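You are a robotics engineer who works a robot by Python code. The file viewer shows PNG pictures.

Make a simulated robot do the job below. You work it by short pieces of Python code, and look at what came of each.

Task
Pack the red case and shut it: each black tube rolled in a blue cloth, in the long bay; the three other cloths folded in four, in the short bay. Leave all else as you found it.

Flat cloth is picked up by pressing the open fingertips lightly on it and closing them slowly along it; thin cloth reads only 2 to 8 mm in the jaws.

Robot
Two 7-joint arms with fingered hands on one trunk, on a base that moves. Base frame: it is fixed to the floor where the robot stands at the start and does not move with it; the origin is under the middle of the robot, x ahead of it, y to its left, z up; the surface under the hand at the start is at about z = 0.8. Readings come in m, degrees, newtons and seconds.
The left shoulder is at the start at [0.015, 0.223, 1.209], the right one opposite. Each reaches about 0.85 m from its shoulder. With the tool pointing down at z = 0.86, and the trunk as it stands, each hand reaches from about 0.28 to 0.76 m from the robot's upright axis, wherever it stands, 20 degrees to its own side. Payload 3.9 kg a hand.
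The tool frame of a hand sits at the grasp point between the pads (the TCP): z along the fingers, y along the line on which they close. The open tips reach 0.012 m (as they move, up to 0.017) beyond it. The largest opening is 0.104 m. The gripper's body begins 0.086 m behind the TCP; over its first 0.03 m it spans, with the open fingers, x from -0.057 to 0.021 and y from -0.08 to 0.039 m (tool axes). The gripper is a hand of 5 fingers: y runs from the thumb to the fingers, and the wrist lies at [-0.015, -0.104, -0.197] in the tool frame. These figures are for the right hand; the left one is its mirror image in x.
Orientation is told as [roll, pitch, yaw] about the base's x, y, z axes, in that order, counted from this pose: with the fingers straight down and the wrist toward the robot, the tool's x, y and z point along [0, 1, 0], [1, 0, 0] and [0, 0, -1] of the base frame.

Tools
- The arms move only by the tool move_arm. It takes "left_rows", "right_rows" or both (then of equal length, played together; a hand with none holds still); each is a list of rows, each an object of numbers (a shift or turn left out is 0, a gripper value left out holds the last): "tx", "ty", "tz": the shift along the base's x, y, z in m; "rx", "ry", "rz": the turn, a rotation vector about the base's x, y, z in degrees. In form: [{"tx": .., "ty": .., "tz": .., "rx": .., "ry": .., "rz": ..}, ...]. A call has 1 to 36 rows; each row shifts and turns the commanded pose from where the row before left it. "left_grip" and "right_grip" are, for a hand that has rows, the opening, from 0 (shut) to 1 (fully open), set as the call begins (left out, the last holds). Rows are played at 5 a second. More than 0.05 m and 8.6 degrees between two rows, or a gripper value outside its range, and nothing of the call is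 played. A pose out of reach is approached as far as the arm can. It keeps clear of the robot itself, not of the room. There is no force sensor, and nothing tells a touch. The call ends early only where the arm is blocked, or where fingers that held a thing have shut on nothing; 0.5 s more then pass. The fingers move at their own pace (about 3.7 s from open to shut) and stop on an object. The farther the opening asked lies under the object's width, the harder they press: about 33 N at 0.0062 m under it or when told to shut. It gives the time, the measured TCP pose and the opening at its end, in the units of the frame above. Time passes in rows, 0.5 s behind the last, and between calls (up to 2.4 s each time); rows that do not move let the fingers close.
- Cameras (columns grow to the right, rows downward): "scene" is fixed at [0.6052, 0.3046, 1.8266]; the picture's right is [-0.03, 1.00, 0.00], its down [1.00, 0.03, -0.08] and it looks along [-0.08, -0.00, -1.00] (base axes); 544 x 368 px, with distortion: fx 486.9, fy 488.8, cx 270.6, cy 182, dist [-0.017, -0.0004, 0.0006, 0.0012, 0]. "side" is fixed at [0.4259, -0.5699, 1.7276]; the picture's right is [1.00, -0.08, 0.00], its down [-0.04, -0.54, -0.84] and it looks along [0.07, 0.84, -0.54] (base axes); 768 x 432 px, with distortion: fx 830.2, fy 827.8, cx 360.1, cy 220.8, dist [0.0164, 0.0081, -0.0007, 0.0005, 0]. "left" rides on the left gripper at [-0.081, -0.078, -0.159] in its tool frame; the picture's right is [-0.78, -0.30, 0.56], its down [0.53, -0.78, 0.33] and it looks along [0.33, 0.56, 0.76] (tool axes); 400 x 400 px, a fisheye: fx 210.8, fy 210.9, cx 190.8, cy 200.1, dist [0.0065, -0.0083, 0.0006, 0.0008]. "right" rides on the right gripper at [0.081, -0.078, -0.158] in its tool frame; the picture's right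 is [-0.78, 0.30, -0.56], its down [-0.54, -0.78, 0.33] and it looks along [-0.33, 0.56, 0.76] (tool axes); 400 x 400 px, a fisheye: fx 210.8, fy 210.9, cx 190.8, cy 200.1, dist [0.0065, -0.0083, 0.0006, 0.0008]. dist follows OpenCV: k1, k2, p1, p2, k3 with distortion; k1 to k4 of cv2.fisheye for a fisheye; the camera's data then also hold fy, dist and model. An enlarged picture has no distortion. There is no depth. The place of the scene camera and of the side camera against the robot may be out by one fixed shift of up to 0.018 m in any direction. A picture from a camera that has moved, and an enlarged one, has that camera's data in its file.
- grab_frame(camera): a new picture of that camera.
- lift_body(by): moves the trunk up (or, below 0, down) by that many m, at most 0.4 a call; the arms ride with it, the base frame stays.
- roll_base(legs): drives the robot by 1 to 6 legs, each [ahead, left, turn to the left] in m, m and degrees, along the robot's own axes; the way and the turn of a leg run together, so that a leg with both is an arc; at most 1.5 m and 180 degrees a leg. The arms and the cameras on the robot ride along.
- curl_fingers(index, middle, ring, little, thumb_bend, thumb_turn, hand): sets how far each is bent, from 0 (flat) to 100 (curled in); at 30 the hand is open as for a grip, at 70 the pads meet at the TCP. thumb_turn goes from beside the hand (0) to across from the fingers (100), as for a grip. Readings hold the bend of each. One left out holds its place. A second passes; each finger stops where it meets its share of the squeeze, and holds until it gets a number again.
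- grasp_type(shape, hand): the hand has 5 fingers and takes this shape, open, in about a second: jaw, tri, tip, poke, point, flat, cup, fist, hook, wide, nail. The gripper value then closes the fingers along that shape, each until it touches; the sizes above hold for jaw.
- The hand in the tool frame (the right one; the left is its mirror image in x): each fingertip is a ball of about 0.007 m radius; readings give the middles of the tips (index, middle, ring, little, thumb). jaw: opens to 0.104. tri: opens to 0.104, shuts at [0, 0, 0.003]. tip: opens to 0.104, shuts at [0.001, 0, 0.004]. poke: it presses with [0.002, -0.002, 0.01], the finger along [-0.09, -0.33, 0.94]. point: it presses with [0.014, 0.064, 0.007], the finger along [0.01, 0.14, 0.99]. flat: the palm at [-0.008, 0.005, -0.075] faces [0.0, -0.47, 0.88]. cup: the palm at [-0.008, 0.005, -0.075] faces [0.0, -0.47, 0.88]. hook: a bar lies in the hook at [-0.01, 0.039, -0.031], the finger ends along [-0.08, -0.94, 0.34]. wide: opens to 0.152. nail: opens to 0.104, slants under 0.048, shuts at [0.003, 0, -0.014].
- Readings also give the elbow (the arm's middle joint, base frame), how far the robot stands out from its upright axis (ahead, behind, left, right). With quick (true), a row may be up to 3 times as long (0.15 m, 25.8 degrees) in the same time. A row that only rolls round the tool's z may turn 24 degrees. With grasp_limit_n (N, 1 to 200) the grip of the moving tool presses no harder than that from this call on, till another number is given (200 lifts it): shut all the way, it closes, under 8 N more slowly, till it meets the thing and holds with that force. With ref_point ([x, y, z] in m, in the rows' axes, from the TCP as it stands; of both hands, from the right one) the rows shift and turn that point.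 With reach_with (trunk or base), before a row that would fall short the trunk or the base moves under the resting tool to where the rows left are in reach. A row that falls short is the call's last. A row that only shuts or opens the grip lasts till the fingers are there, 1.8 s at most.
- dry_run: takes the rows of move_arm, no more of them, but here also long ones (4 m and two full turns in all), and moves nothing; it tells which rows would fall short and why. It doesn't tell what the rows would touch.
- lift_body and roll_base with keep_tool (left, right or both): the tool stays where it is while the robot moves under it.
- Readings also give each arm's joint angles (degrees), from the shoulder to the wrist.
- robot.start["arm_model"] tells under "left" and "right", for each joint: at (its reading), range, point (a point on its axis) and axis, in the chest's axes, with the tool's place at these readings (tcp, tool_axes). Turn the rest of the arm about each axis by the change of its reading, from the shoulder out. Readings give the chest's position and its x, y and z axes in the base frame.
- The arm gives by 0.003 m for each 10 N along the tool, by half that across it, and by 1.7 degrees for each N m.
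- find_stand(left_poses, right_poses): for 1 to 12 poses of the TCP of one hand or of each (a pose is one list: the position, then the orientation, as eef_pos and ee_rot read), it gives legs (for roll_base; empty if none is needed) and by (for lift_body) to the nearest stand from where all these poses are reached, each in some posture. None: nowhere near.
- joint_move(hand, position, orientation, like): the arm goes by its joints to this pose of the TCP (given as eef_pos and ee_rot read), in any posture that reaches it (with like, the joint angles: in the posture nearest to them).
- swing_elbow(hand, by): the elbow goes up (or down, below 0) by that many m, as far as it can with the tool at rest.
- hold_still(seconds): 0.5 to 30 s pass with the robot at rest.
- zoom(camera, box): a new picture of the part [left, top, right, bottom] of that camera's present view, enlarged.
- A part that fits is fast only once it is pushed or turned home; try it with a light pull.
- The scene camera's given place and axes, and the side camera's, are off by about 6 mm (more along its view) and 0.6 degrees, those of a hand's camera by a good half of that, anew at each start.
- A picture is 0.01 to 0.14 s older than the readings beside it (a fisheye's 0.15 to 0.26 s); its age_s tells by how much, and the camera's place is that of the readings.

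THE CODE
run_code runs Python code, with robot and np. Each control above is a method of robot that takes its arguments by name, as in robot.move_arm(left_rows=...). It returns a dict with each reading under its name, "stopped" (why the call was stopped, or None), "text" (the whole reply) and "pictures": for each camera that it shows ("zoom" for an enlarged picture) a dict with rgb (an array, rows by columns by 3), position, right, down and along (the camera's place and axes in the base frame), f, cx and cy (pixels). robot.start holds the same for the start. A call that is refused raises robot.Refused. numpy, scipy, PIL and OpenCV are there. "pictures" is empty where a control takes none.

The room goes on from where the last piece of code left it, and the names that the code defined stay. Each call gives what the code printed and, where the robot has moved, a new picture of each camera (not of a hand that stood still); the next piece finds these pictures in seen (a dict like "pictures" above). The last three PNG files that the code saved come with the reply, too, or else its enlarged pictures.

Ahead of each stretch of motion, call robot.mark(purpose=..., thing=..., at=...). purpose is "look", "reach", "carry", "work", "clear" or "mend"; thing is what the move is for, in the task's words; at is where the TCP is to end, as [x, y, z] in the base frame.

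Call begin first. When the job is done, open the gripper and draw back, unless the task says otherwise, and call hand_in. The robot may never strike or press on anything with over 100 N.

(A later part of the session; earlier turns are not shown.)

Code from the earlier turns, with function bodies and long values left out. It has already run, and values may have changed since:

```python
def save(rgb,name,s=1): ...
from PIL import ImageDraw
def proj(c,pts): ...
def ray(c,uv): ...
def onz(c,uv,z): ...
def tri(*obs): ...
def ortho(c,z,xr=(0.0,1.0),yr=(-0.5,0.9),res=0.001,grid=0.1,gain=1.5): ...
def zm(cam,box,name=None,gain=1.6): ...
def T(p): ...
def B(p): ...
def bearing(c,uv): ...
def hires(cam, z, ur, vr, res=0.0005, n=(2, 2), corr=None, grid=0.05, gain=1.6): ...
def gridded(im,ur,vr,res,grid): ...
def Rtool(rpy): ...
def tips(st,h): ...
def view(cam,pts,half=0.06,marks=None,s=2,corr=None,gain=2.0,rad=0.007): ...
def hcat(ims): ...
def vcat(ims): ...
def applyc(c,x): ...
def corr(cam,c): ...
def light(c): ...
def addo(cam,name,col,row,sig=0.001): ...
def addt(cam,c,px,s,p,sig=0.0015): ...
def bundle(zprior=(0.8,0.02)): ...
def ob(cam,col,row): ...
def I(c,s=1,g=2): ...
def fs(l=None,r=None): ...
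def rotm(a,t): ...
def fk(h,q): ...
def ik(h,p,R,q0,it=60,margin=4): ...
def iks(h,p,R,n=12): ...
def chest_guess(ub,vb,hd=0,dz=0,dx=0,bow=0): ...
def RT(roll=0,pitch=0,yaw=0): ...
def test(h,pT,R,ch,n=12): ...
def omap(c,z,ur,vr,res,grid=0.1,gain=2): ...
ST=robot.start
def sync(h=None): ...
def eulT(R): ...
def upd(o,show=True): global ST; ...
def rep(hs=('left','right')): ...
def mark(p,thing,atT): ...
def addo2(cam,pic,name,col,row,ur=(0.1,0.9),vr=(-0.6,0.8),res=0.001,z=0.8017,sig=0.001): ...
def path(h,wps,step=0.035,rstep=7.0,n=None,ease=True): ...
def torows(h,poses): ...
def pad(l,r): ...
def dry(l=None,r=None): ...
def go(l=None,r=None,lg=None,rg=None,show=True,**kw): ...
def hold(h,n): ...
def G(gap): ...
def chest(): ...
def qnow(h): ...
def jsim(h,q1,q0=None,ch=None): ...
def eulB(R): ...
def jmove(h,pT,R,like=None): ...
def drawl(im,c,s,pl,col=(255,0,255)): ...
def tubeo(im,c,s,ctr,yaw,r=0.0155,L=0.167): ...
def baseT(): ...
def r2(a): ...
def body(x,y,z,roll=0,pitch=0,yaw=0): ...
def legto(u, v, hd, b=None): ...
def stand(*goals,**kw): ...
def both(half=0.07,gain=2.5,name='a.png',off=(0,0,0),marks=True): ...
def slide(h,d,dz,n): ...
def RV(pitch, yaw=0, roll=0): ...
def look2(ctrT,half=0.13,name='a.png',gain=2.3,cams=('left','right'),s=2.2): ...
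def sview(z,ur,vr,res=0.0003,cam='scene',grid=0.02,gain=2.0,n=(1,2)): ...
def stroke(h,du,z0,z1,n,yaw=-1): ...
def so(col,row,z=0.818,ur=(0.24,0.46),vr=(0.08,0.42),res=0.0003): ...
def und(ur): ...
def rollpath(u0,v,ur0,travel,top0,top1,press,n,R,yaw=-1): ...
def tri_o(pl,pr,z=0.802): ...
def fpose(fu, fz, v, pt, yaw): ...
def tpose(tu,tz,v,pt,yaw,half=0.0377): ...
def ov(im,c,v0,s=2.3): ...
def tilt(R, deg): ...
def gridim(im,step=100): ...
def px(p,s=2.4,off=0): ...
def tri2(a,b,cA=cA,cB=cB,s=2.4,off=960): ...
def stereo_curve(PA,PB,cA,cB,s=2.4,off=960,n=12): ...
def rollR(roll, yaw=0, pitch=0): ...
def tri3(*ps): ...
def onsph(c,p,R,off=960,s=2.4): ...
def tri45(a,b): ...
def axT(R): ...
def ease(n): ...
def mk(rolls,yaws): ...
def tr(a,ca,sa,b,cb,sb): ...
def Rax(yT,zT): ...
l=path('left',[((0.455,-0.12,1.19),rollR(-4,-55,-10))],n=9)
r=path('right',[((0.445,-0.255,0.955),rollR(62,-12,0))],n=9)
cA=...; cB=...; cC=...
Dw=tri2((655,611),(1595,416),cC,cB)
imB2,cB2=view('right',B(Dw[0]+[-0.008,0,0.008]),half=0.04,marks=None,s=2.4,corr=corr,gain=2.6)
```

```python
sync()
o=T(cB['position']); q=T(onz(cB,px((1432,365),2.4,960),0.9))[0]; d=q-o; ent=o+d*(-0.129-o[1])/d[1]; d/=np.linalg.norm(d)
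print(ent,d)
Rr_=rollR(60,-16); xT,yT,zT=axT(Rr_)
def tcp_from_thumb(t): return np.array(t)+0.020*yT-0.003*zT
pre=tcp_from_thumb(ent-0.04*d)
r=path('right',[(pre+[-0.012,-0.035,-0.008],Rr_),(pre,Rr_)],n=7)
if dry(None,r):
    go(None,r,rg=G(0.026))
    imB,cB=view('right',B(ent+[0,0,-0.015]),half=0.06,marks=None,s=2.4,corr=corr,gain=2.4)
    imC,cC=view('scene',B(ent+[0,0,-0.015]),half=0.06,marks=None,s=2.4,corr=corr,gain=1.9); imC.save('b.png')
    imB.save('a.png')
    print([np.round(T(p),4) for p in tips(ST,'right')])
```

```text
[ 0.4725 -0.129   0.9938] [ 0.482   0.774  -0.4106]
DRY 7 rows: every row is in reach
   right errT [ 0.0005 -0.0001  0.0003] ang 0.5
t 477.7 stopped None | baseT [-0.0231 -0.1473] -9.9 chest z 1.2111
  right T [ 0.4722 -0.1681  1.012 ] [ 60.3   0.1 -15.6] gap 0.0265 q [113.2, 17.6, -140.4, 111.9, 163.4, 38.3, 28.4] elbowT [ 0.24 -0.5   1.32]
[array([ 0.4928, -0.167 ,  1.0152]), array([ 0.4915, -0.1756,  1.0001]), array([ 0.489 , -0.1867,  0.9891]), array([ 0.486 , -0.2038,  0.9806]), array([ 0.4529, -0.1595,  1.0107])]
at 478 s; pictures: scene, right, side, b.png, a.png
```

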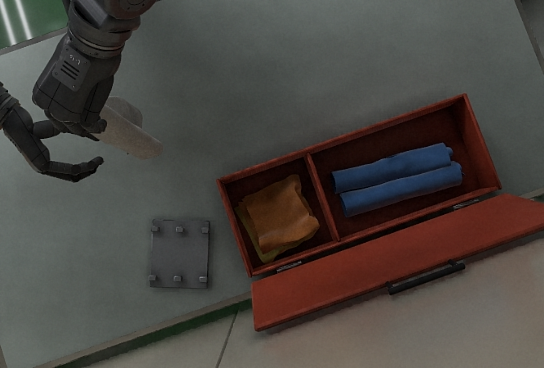

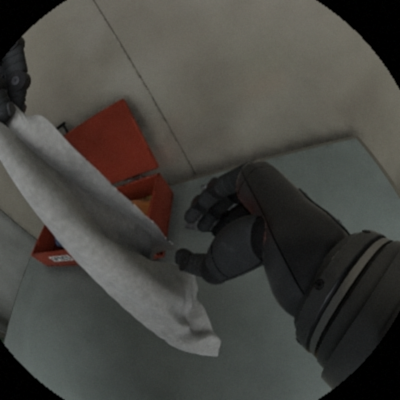

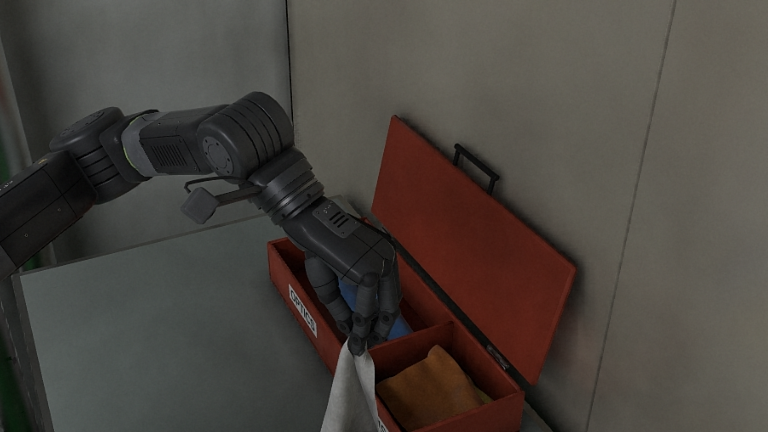

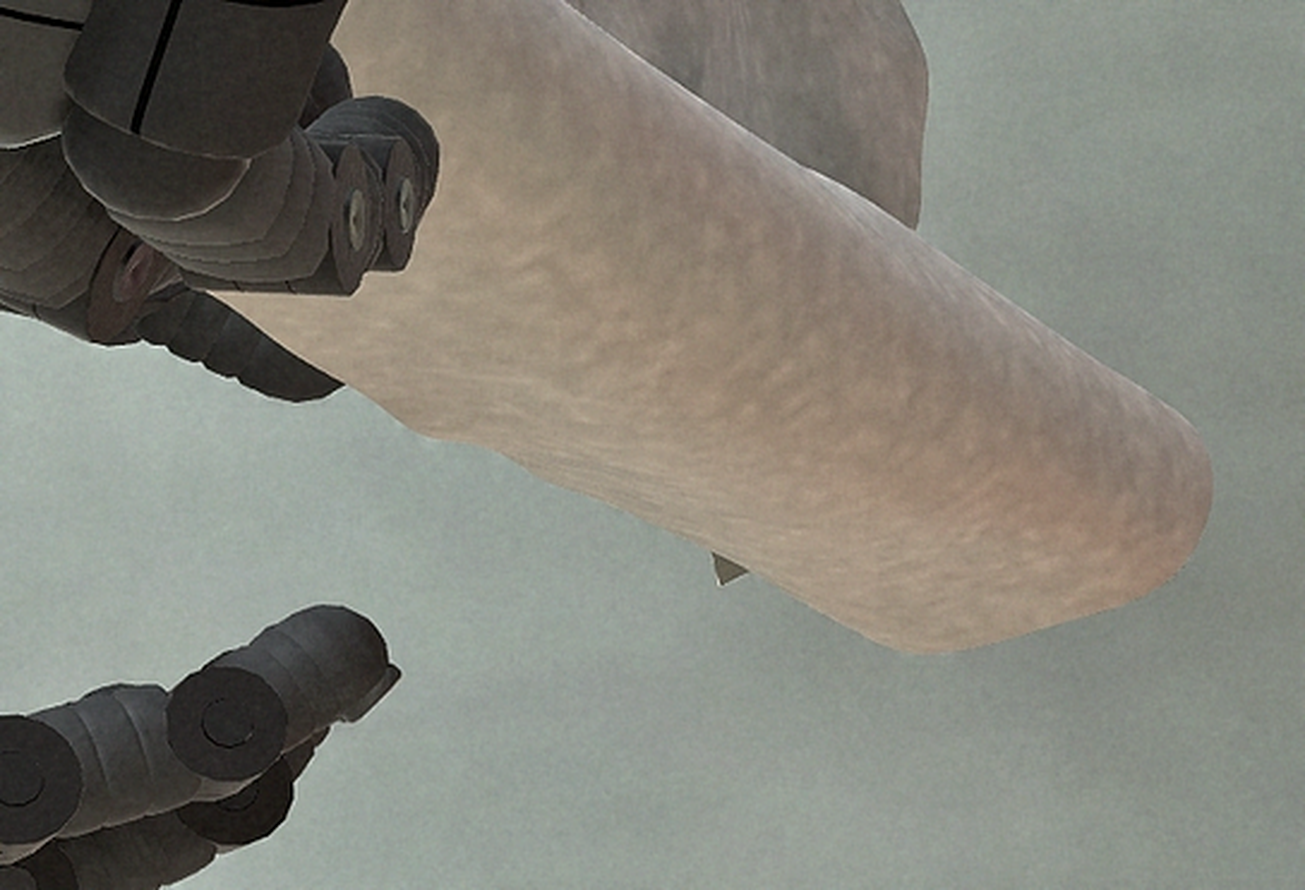

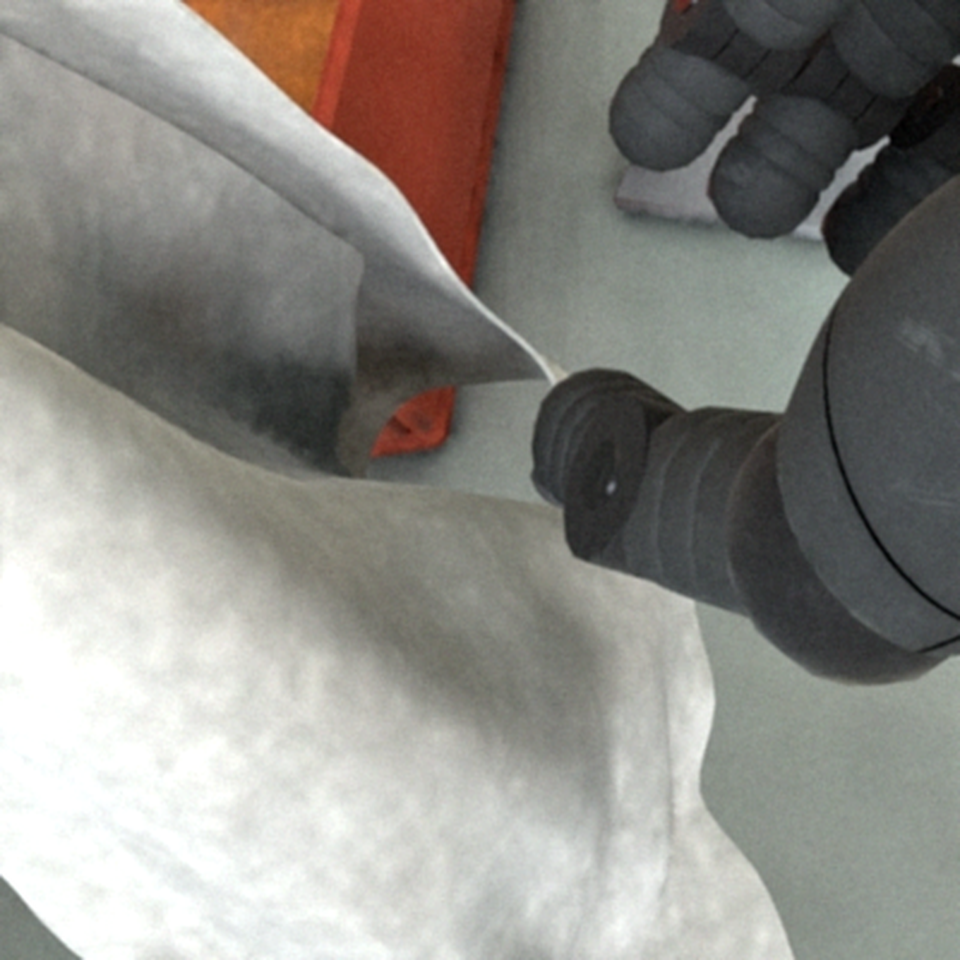

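```python
print('kink',tri2((98,135),(362,260),cB2,cB,2.4,0))
print('bulge',tri2((592,548),(696,603),cB2,cB,2.4,0))
print(stereo_curve([(0,12),(100,105),(200,175),(265,215),(340,290),(420,365),(465,415),(500,470),(545,498)],[(180,0),(310,118),(385,178),(420,225),(465,290),(520,338),(555,380)],cB2,cB,2.4,0,n=10))
print('lower edge',stereo_curve([(365,468),(400,437),(465,415)],[(375,455),(395,410),(450,386),(545,379)],cB2,cB,2.4,0,n=4))
for p in [(ent),(0.474,-0.127,0.968)]: print(np.round(np.array(proj(cB,np.array([B(p)])))*2.4))
```

```text
kink (array([ 0.4886, -0.116 ,  1.0029]), [0.0004, 0.0004])
bulge (array([ 0.4556, -0.1549,  0.9655]), [0.0049, 0.0049])
[[ 0.4742 -0.1419  1.0264  0.0002]
 [ 0.4742 -0.1411  1.0198  0.    ]
 [ 0.475  -0.1395  1.0126  0.    ]
 [ 0.4769 -0.1378  1.0049  0.0002]
 [ 0.4782 -0.1372  0.9974  0.    ]
 [ 0.4764 -0.1389  0.991   0.    ]
 [ 0.4769 -0.1377  0.9828  0.0006]
 [ 0.4828 -0.1303  0.9702  0.0038]
 [ 0.4881 -0.1228  0.9574  0.0082]
 [ 0.4952 -0.1143  0.9425  0.0118]]
lower edge [[ 0.4985 -0.0822  0.9419  0.    ]
 [ 0.5019 -0.0844  0.9415  0.    ]
 [ 0.5035 -0.0884  0.941   0.    ]
 [ 0.5054 -0.0918  0.9398  0.    ]]
[[457. 383.]]
[[531. 457.]]
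at 478 s; pictures: none, as the robot has not moved
```

```python
p1=tcp_from_thumb((0.470,-0.131,0.990)); p2=tcp_from_thumb((0.472,-0.1245,0.968))
r=path('right',[(p1,Rr_),(p2,Rr_)],n=7)
if dry(None,r):
    go(None,r)
    imB,cB=view('right',B(p2+[-0.01,0,0]),half=0.06,marks=None,s=2.4,corr=corr,gain=2.4)
    imC,cC=view('scene',B(p2),half=0.06,marks=None,s=2.4,corr=corr,gain=1.9); imC.save('b.png')
    imB.save('a.png')
    print([np.round(T(p),4) for p in tips(ST,'right')])
```

```text
DRY 7 rows: every row is in reach
   right errT [ 0.0004 -0.      0.    ] ang 0.5
t 480.0 stopped None | baseT [-0.0231 -0.1473] -9.9 chest z 1.2115
  right T [ 0.4909 -0.1325  0.9695] [ 60.2   0.1 -15.6] gap 0.0265 q [105.9, 9.9, -139.9, 103.0, 163.0, 40.0, 30.1] elbowT [ 0.26 -0.47  1.28]
[array([ 0.5115, -0.1314,  0.9727]), array([ 0.5102, -0.1401,  0.9576]), array([ 0.5077, -0.1512,  0.9466]), array([ 0.5047, -0.1683,  0.9382]), array([ 0.4716, -0.124 ,  0.9682])]
at 480 s; pictures: scene, right, side, b.png, a.png
```

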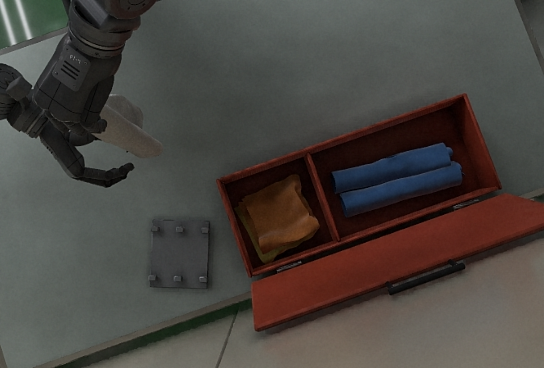

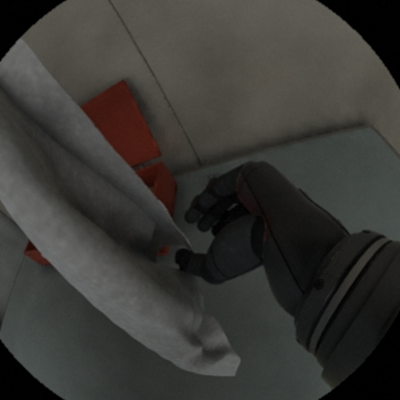

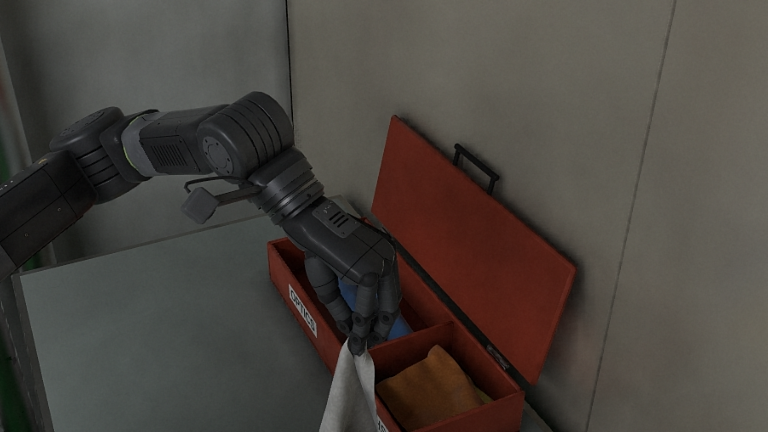

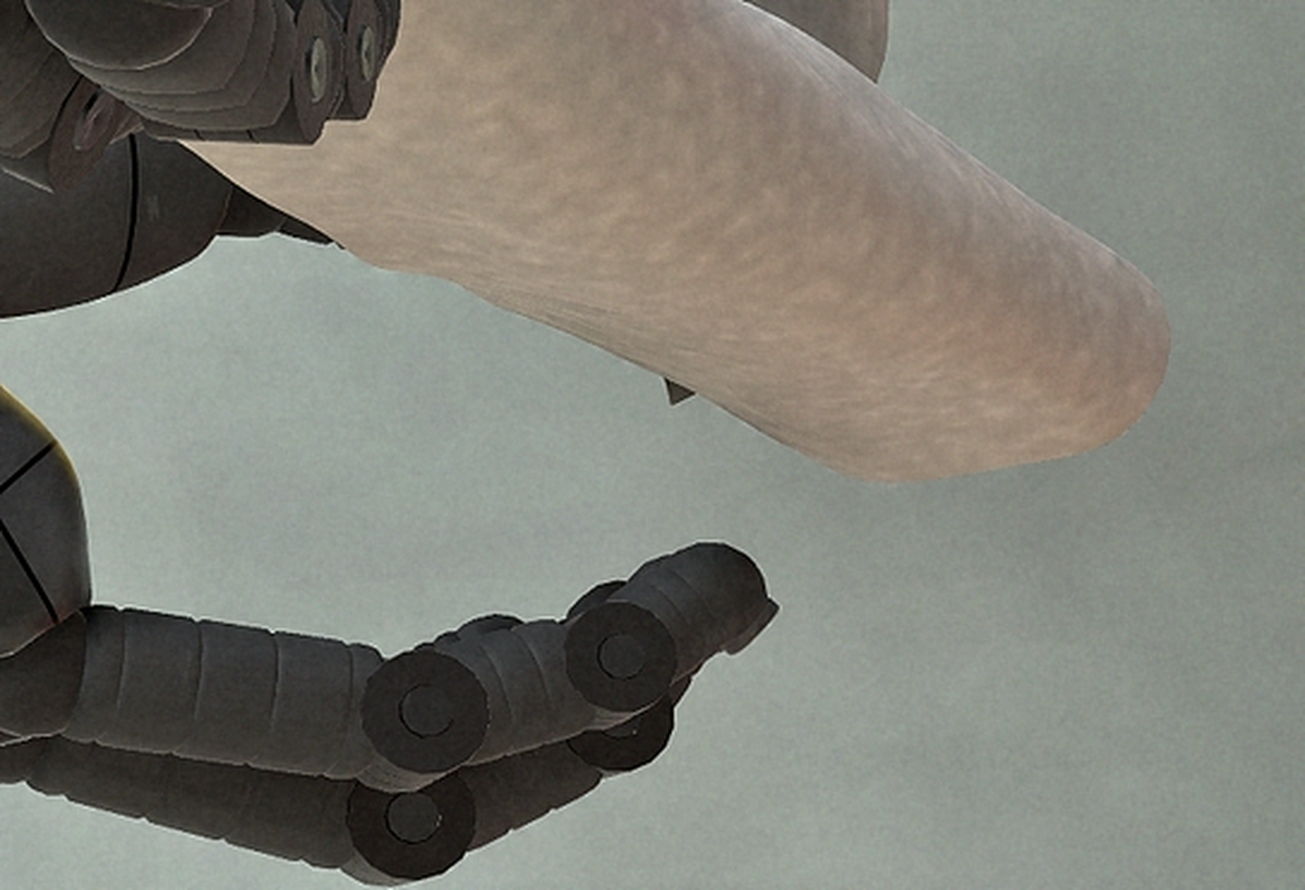

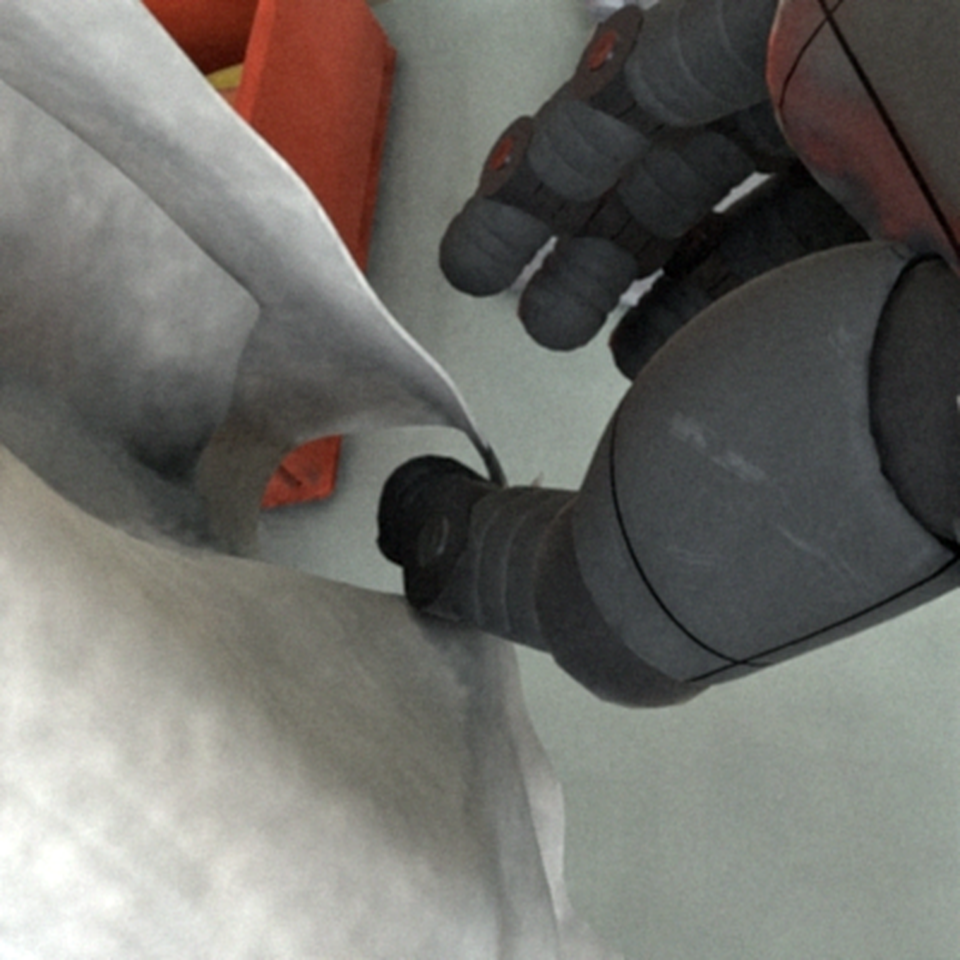

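```python
print(tri2((672,404),(541,476),cC,cB,2.4,0))
p3=p2+np.array([-0.002,0.004,-0.001])
r=path('right',[(p3,Rr_)],n=2)
go(None,r+[r[-1]]*5,rg=0)
imB,cB=view('right',B(p3),half=0.06,marks=None,s=2.4,corr=corr,gain=2.4)
imC,cC=view('scene',B(p3),half=0.06,marks=None,s=2.4,corr=corr,gain=1.9); imC.save('b.png')
imB.save('a.png')
```

```text
(array([ 0.4818, -0.1341,  0.9529]), [0.001, 0.001])
   right errT [-0.0003 -0.0003  0.0008] ang 0.6
t 482.9 stopped None | baseT [-0.0231 -0.1473] -9.9 chest z 1.2113
  right T [ 0.4883 -0.1289  0.9693] [ 60.3   0.1 -15.5] gap 0.0 q [106.0, 9.4, -139.9, 103.3, 163.5, 40.6, 30.0] elbowT [ 0.26 -0.46  1.28]
at 483 s; pictures: scene, right, side, b.png, a.png
```

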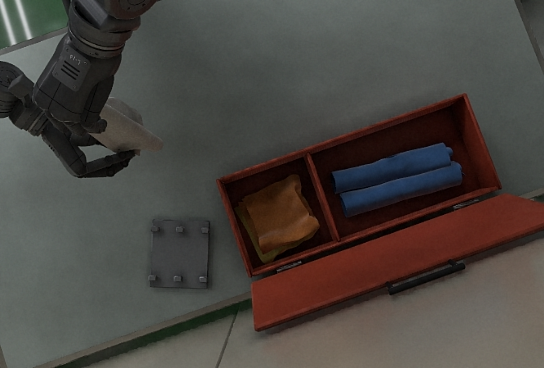

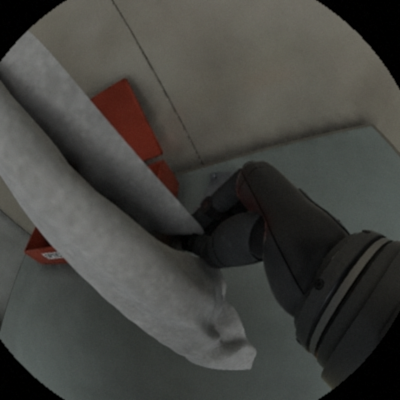

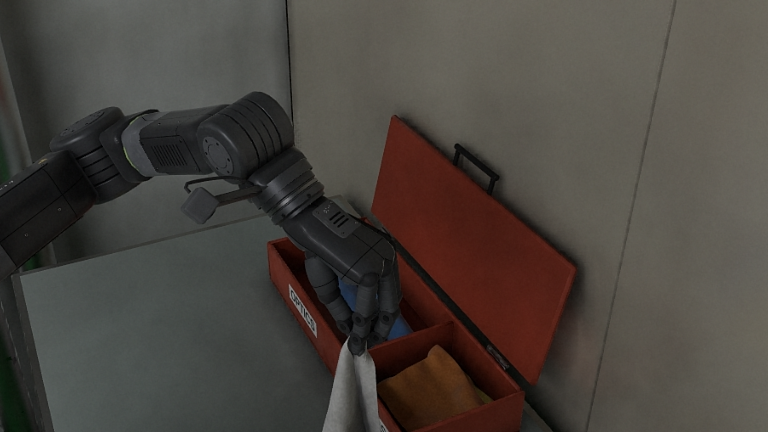

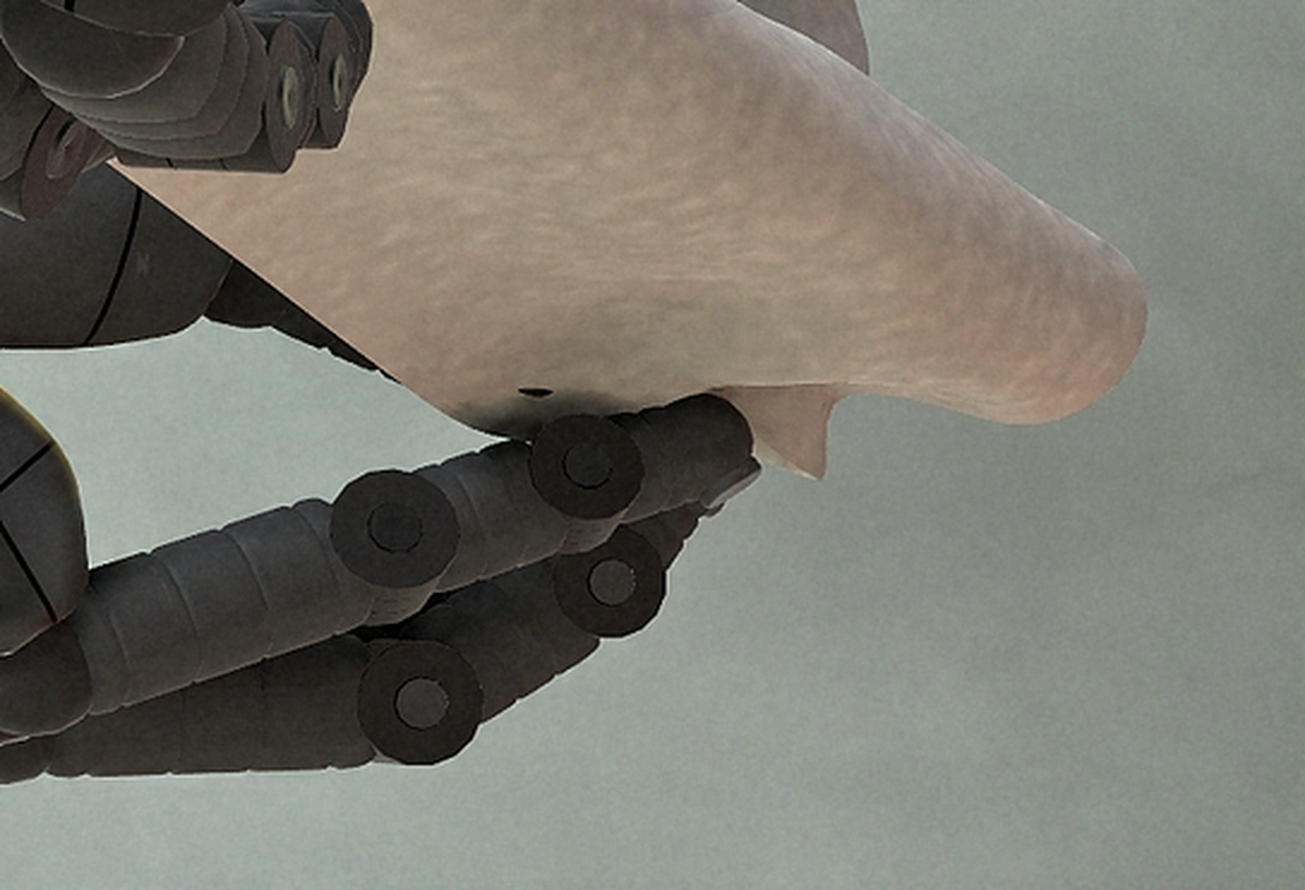

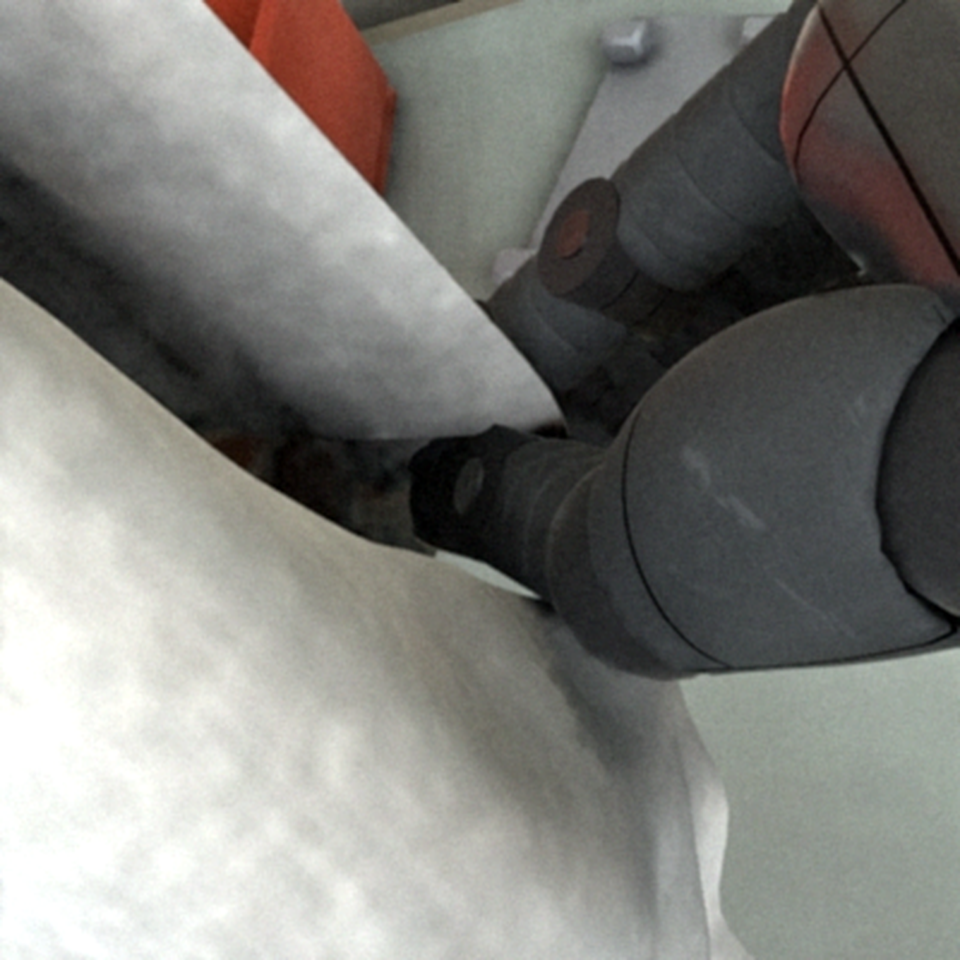

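```python
sync()
pa=np.array([0.456,-0.119,1.19]); pb=np.array([0.50,-0.155,1.115])
def mk2(rolls,yaws):
    wl=[];wr=[]
    for k_,s_ in enumerate(np.linspace(0,1,7)[1:]):
        th=np.radians(2.5+87.5*s_); du=0.033*(1-s_)+0.012*np.sin(np.pi*s_)
        r_=0.221
        rr=np.sqrt(r_*r_-du*du)
        pl=pa+(pb-pa)*s_
        pr=pl+[du,-rr*np.sin(th),-rr*np.cos(th)]
        wr.append((pr,rollR(rolls[k_],yaws[k_]))); wl.append((pl,rollR(-4+4*s_,-55-27*s_,-10)))
    return path('left',wl,n=18),path('right',wr,n=18),wr
l,r,wr=mk2([58,53,45,36,26,15],[-10,-3,3,6,6,5])
print(np.round([w[0] for w in wr],3))
ok=dry(l,r)
if ok:
    mark('work','white cloth',wr[-1][0])
    go(l,r)
    robot.hold_still(seconds=0.5)
    c_=np.array([0.50,-0.265,0.95])
    imA,cA=view('left',B(c_),half=0.19,marks=None,s=2.4,corr=corr,gain=1.8)
    imB,cB=view('right',B(c_),half=0.19,marks=None,s=2.4,corr=corr,gain=1.9)
    hcat([imA,imB]).save('a.png')
    imC,cC=view('scene',B(c_),half=0.13,marks=None,s=2.4,corr=corr,gain=1.7); imC.save('b.png')
```

```text
[[ 0.497 -0.189  0.969]
 [ 0.503 -0.246  0.979]
 [ 0.506 -0.295  1.001]
 [ 0.507 -0.335  1.033]
 [ 0.504 -0.363  1.072]
 [ 0.5   -0.376  1.115]]
DRY 18 rows: every row is in reach
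   left errT [-0.0018 -0.004   0.0009] ang 0.3
   right errT [ 0.0001 -0.0006 -0.0008] ang 0.3
t 486.9 stopped None | baseT [-0.0231 -0.1473] -9.9 chest z 1.2126
  left T [ 0.4982 -0.159   1.1159] [  0.2 -10.2 -82.2] gap 0.0 q [86.2, 39.1, -68.3, 89.7, 104.3, -64.9, -24.3] elbowT [0.33 0.22 1.2 ]
  right T [ 0.5001 -0.3766  1.1142] [14.7 -0.1  5. ] gap 0.0 q [125.4, 40.1, -124.0, 94.1, 105.2, -40.4, 39.2] elbowT [ 0.14 -0.6   1.35]
at 490 s; pictures: scene, right, left, side, a.png, b.png
```

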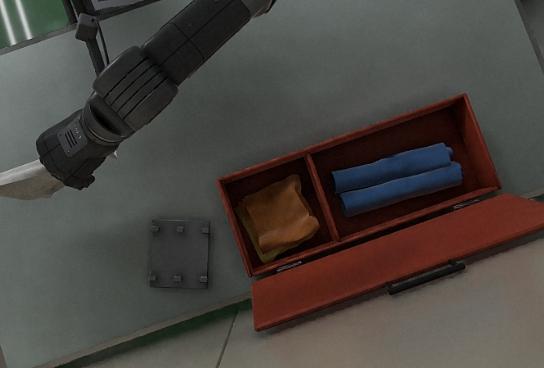

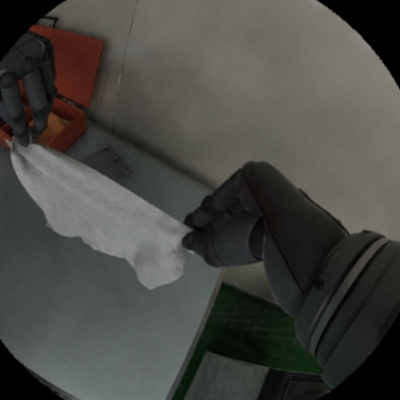

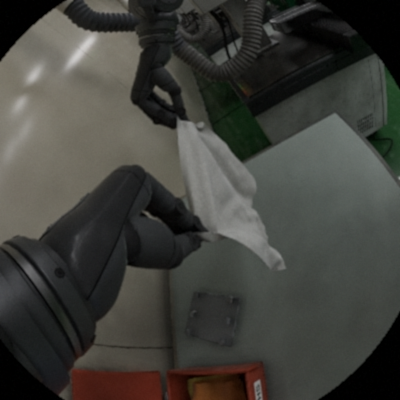

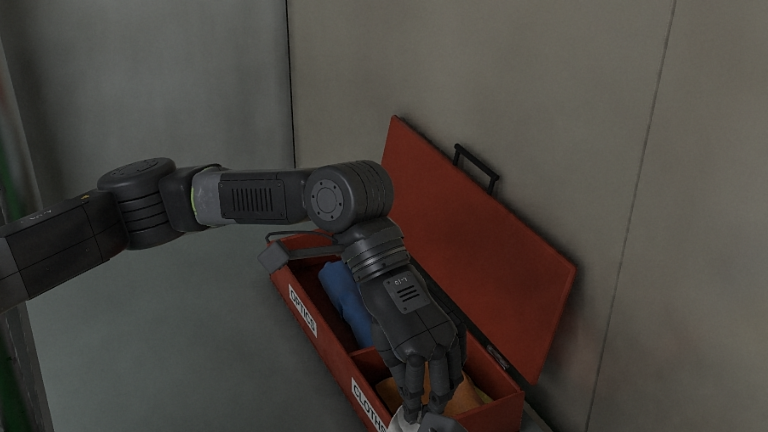

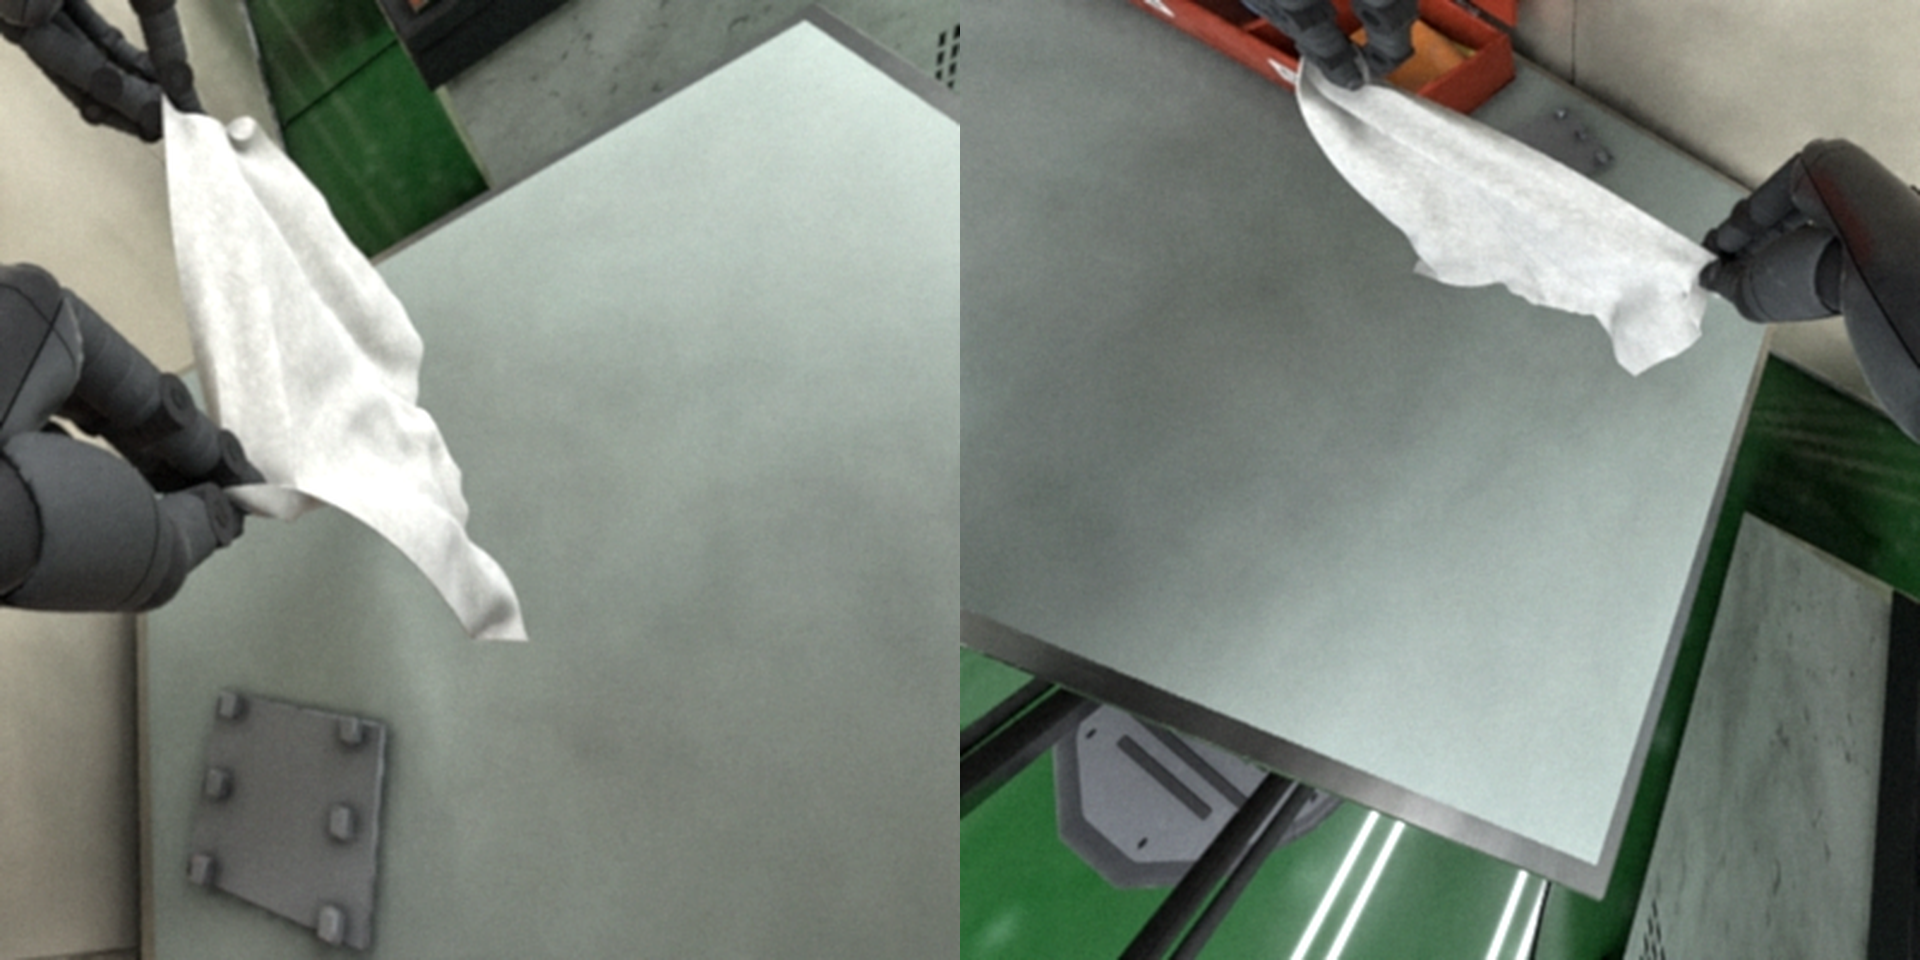

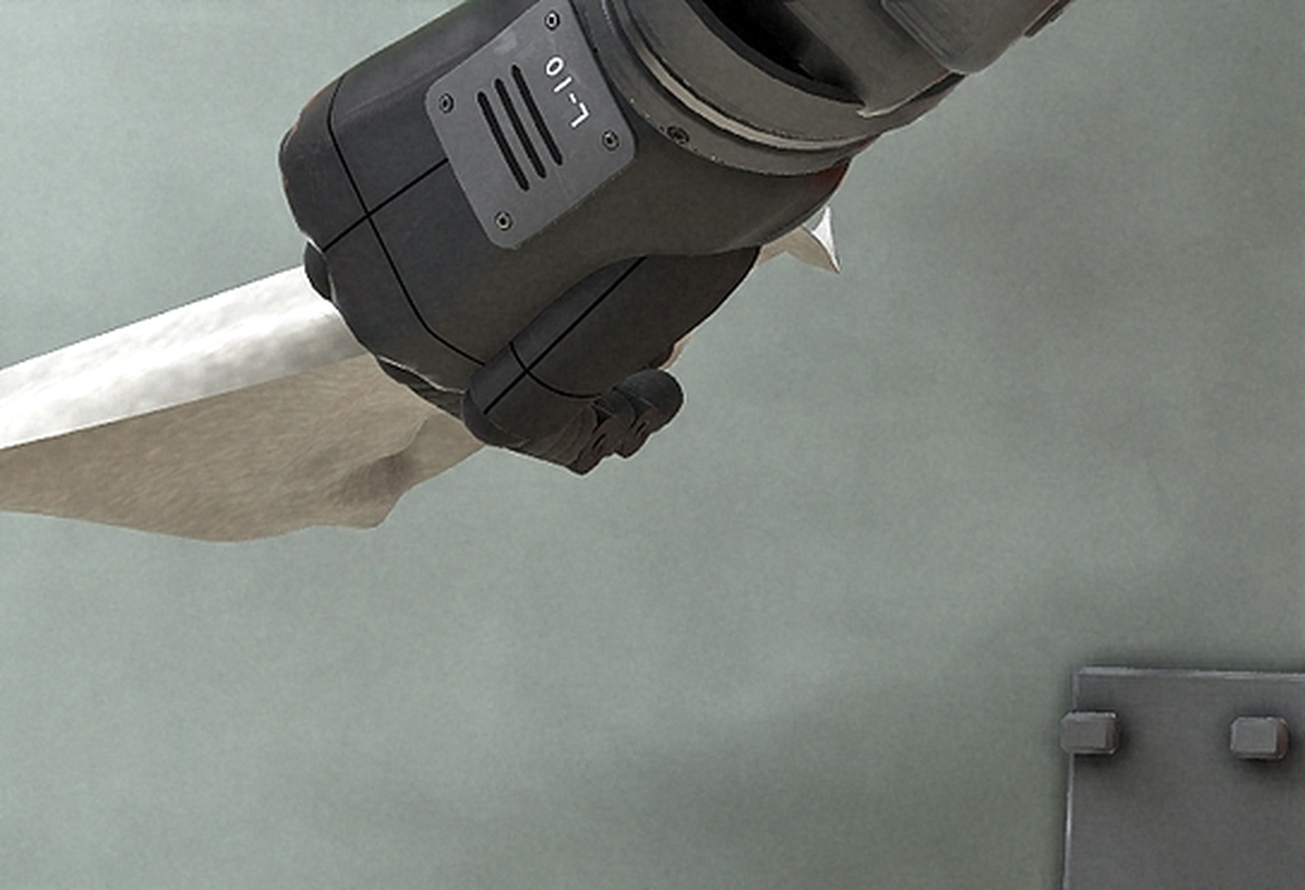

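```python
print('C',tri2((528,640),(1414,272),cA,cB), tri2((528,640),(828,207),cA,cC,2.4,0))
print('Ck',tri2((475,637),(838,271),cA,cC,2.4,0))
print('A',tri2((423,352),(1635,376),cA,cB))
print(stereo_curve([(528,640),(515,595),(490,558),(466,535),(468,505),(455,460),(432,415),(416,400),(423,352)],[(1414,272),(1445,283),(1475,286),(1505,282),(1535,302),(1565,312),(1597,316),(1612,340),(1620,362),(1635,376)],cA,cB,n=10))
c_=np.array([0.50,-0.265,0.88])
imA2,cA2=view('left',B(c_),half=0.14,marks=None,s=2.4,corr=corr,gain=1.5)
imB2,cB2=view('right',B(c_),half=0.14,marks=None,s=2.4,corr=corr,gain=1.5)
hcat([imA2,imB2]).save('a.png')
```

```text
C (array([ 0.4597, -0.1599,  0.9087]), [0.0131, 0.0131]) (array([ 0.4675, -0.153 ,  0.9356]), [0.0016, 0.0016])
Ck (array([ 0.4867, -0.1557,  0.944 ]), [0.0004, 0.0004])
A (array([ 0.4739, -0.3927,  0.8393]), [0.0105, 0.0105])
[[ 0.5641 -0.2772  0.4592  0.0002]
 [ 0.5351 -0.2731  0.5902  0.0002]
 [ 0.5283 -0.2853  0.6446  0.0002]
 [ 0.5352 -0.3097  0.6575  0.0008]
 [ 0.5212 -0.3102  0.7229  0.    ]
 [ 0.4971 -0.2954  0.8118  0.    ]
 [ 0.4691 -0.2481  0.9432  0.    ]
 [ 0.4652 -0.2521  0.9708  0.    ]
 [ 0.4784 -0.3064  0.9212  0.0002]
 [ 0.4491 -0.2531  1.0188  0.0002]]
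at 490 s; pictures: a.png
```

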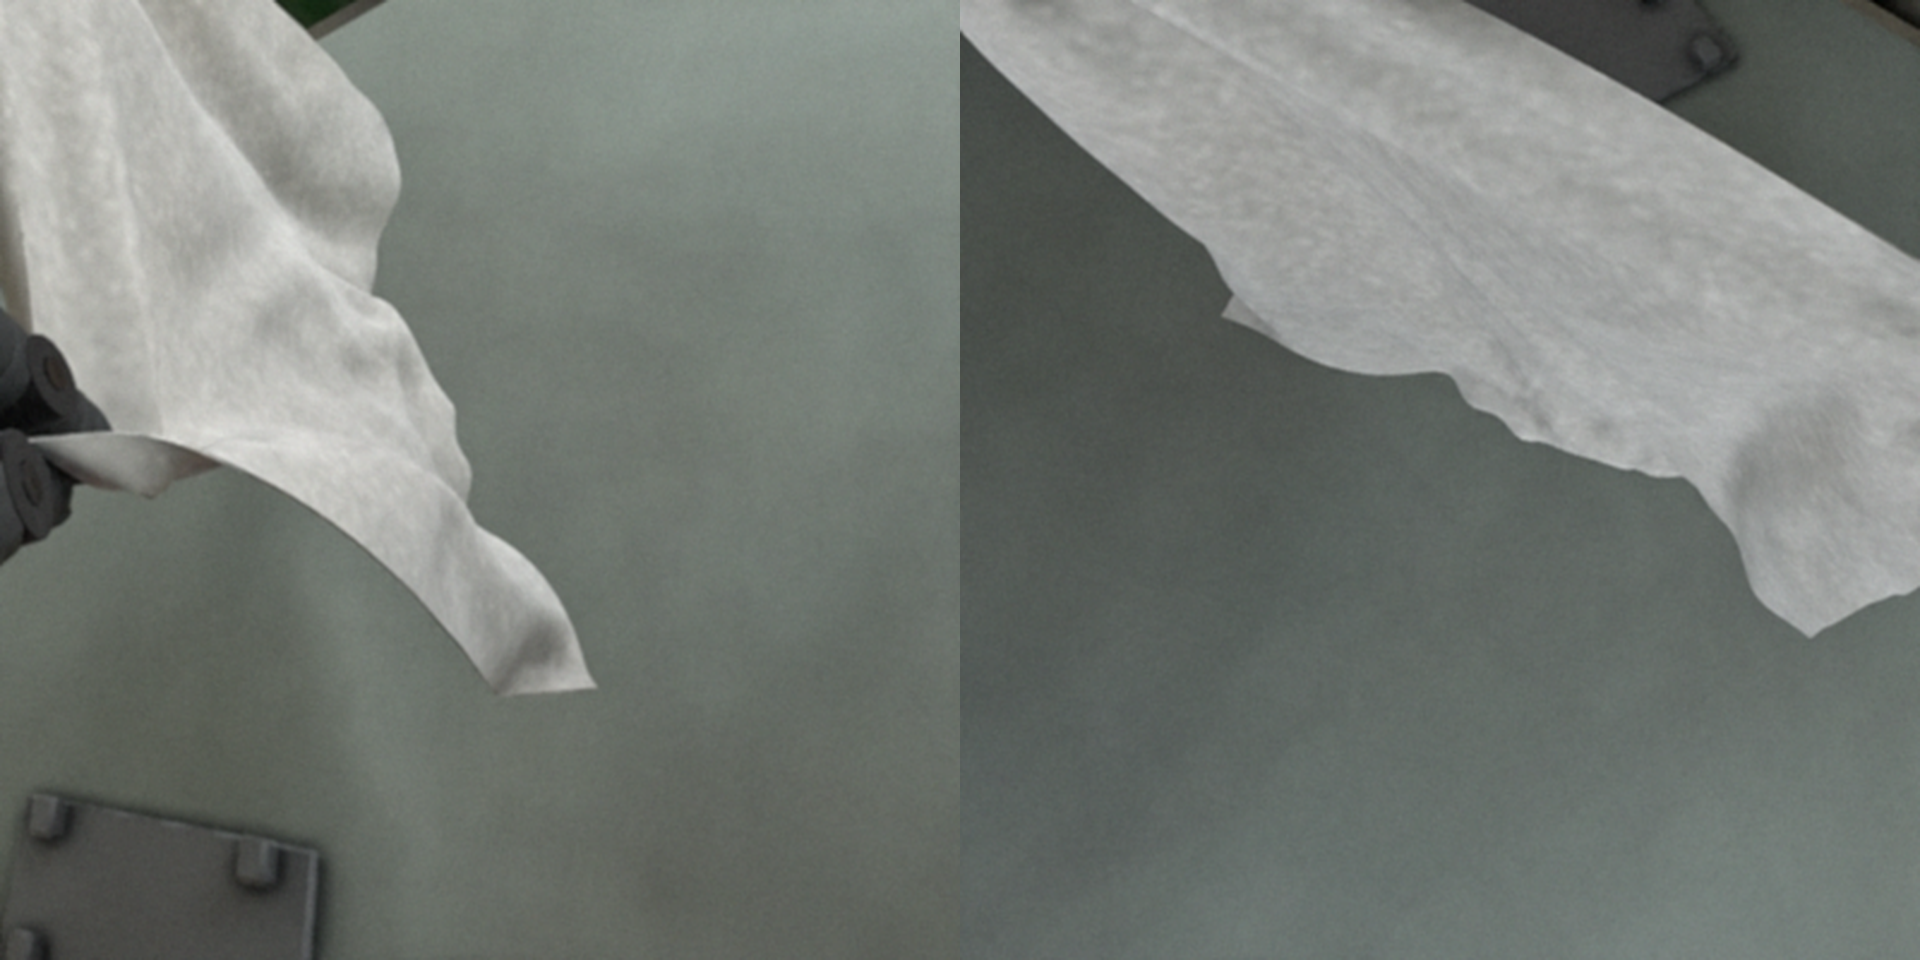

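```python
def draw_ray(im,c,csrc,p,zs,off=0,col=(255,0,0),s=2.4,srcoff=0):
    d=ImageDraw.Draw(im)
    for z in zs:
        X=onz(csrc,px(p,2.4,srcoff),z); q=np.array(proj(c,X))[0]*s
        d.ellipse([q[0]-3,q[1]-3,q[0]+3,q[1]+3],fill=col); d.text((q[0]+4,q[1]),'%.2f'%z,fill=col)
c_=np.array([0.48,-0.17,0.92])
imA3,cA3=view('left',B(c_),half=0.09,marks=None,s=2.4,corr=corr,gain=1.5)
imB3,cB3=view('right',B(c_),half=0.11,marks=None,s=2.4,corr=corr,gain=1.6)
imC3,cC3=view('scene',B(c_),half=0.06,marks=None,s=2.4,corr=corr,gain=1.7)
zs=np.arange(0.84,1.0,0.02)
draw_ray(imA3,cA3,cB2,(1222,316),zs,srcoff=960); draw_ray(imC3,cC3,cB2,(1222,316),zs,srcoff=960)
draw_ray(imB3,cB3,cA2,(597,687),zs,col=(0,0,255)); draw_ray(imC3,cC3,cA2,(597,687),zs,col=(0,0,255))
draw_ray(imB3,cB3,cA2,(500,695),zs,col=(0,160,0)); draw_ray(imC3,cC3,cA2,(500,695),zs,col=(0,160,0))
hcat([imA3,imB3]).save('a.png'); imC3.save('b.png')
print(np.round(T(cA3['position']),3),np.round(T(cB3['position']),3))
```

```text
[ 0.401 -0.065  1.262] [ 0.415 -0.344  1.291]
at 490 s; pictures: a.png, b.png
```

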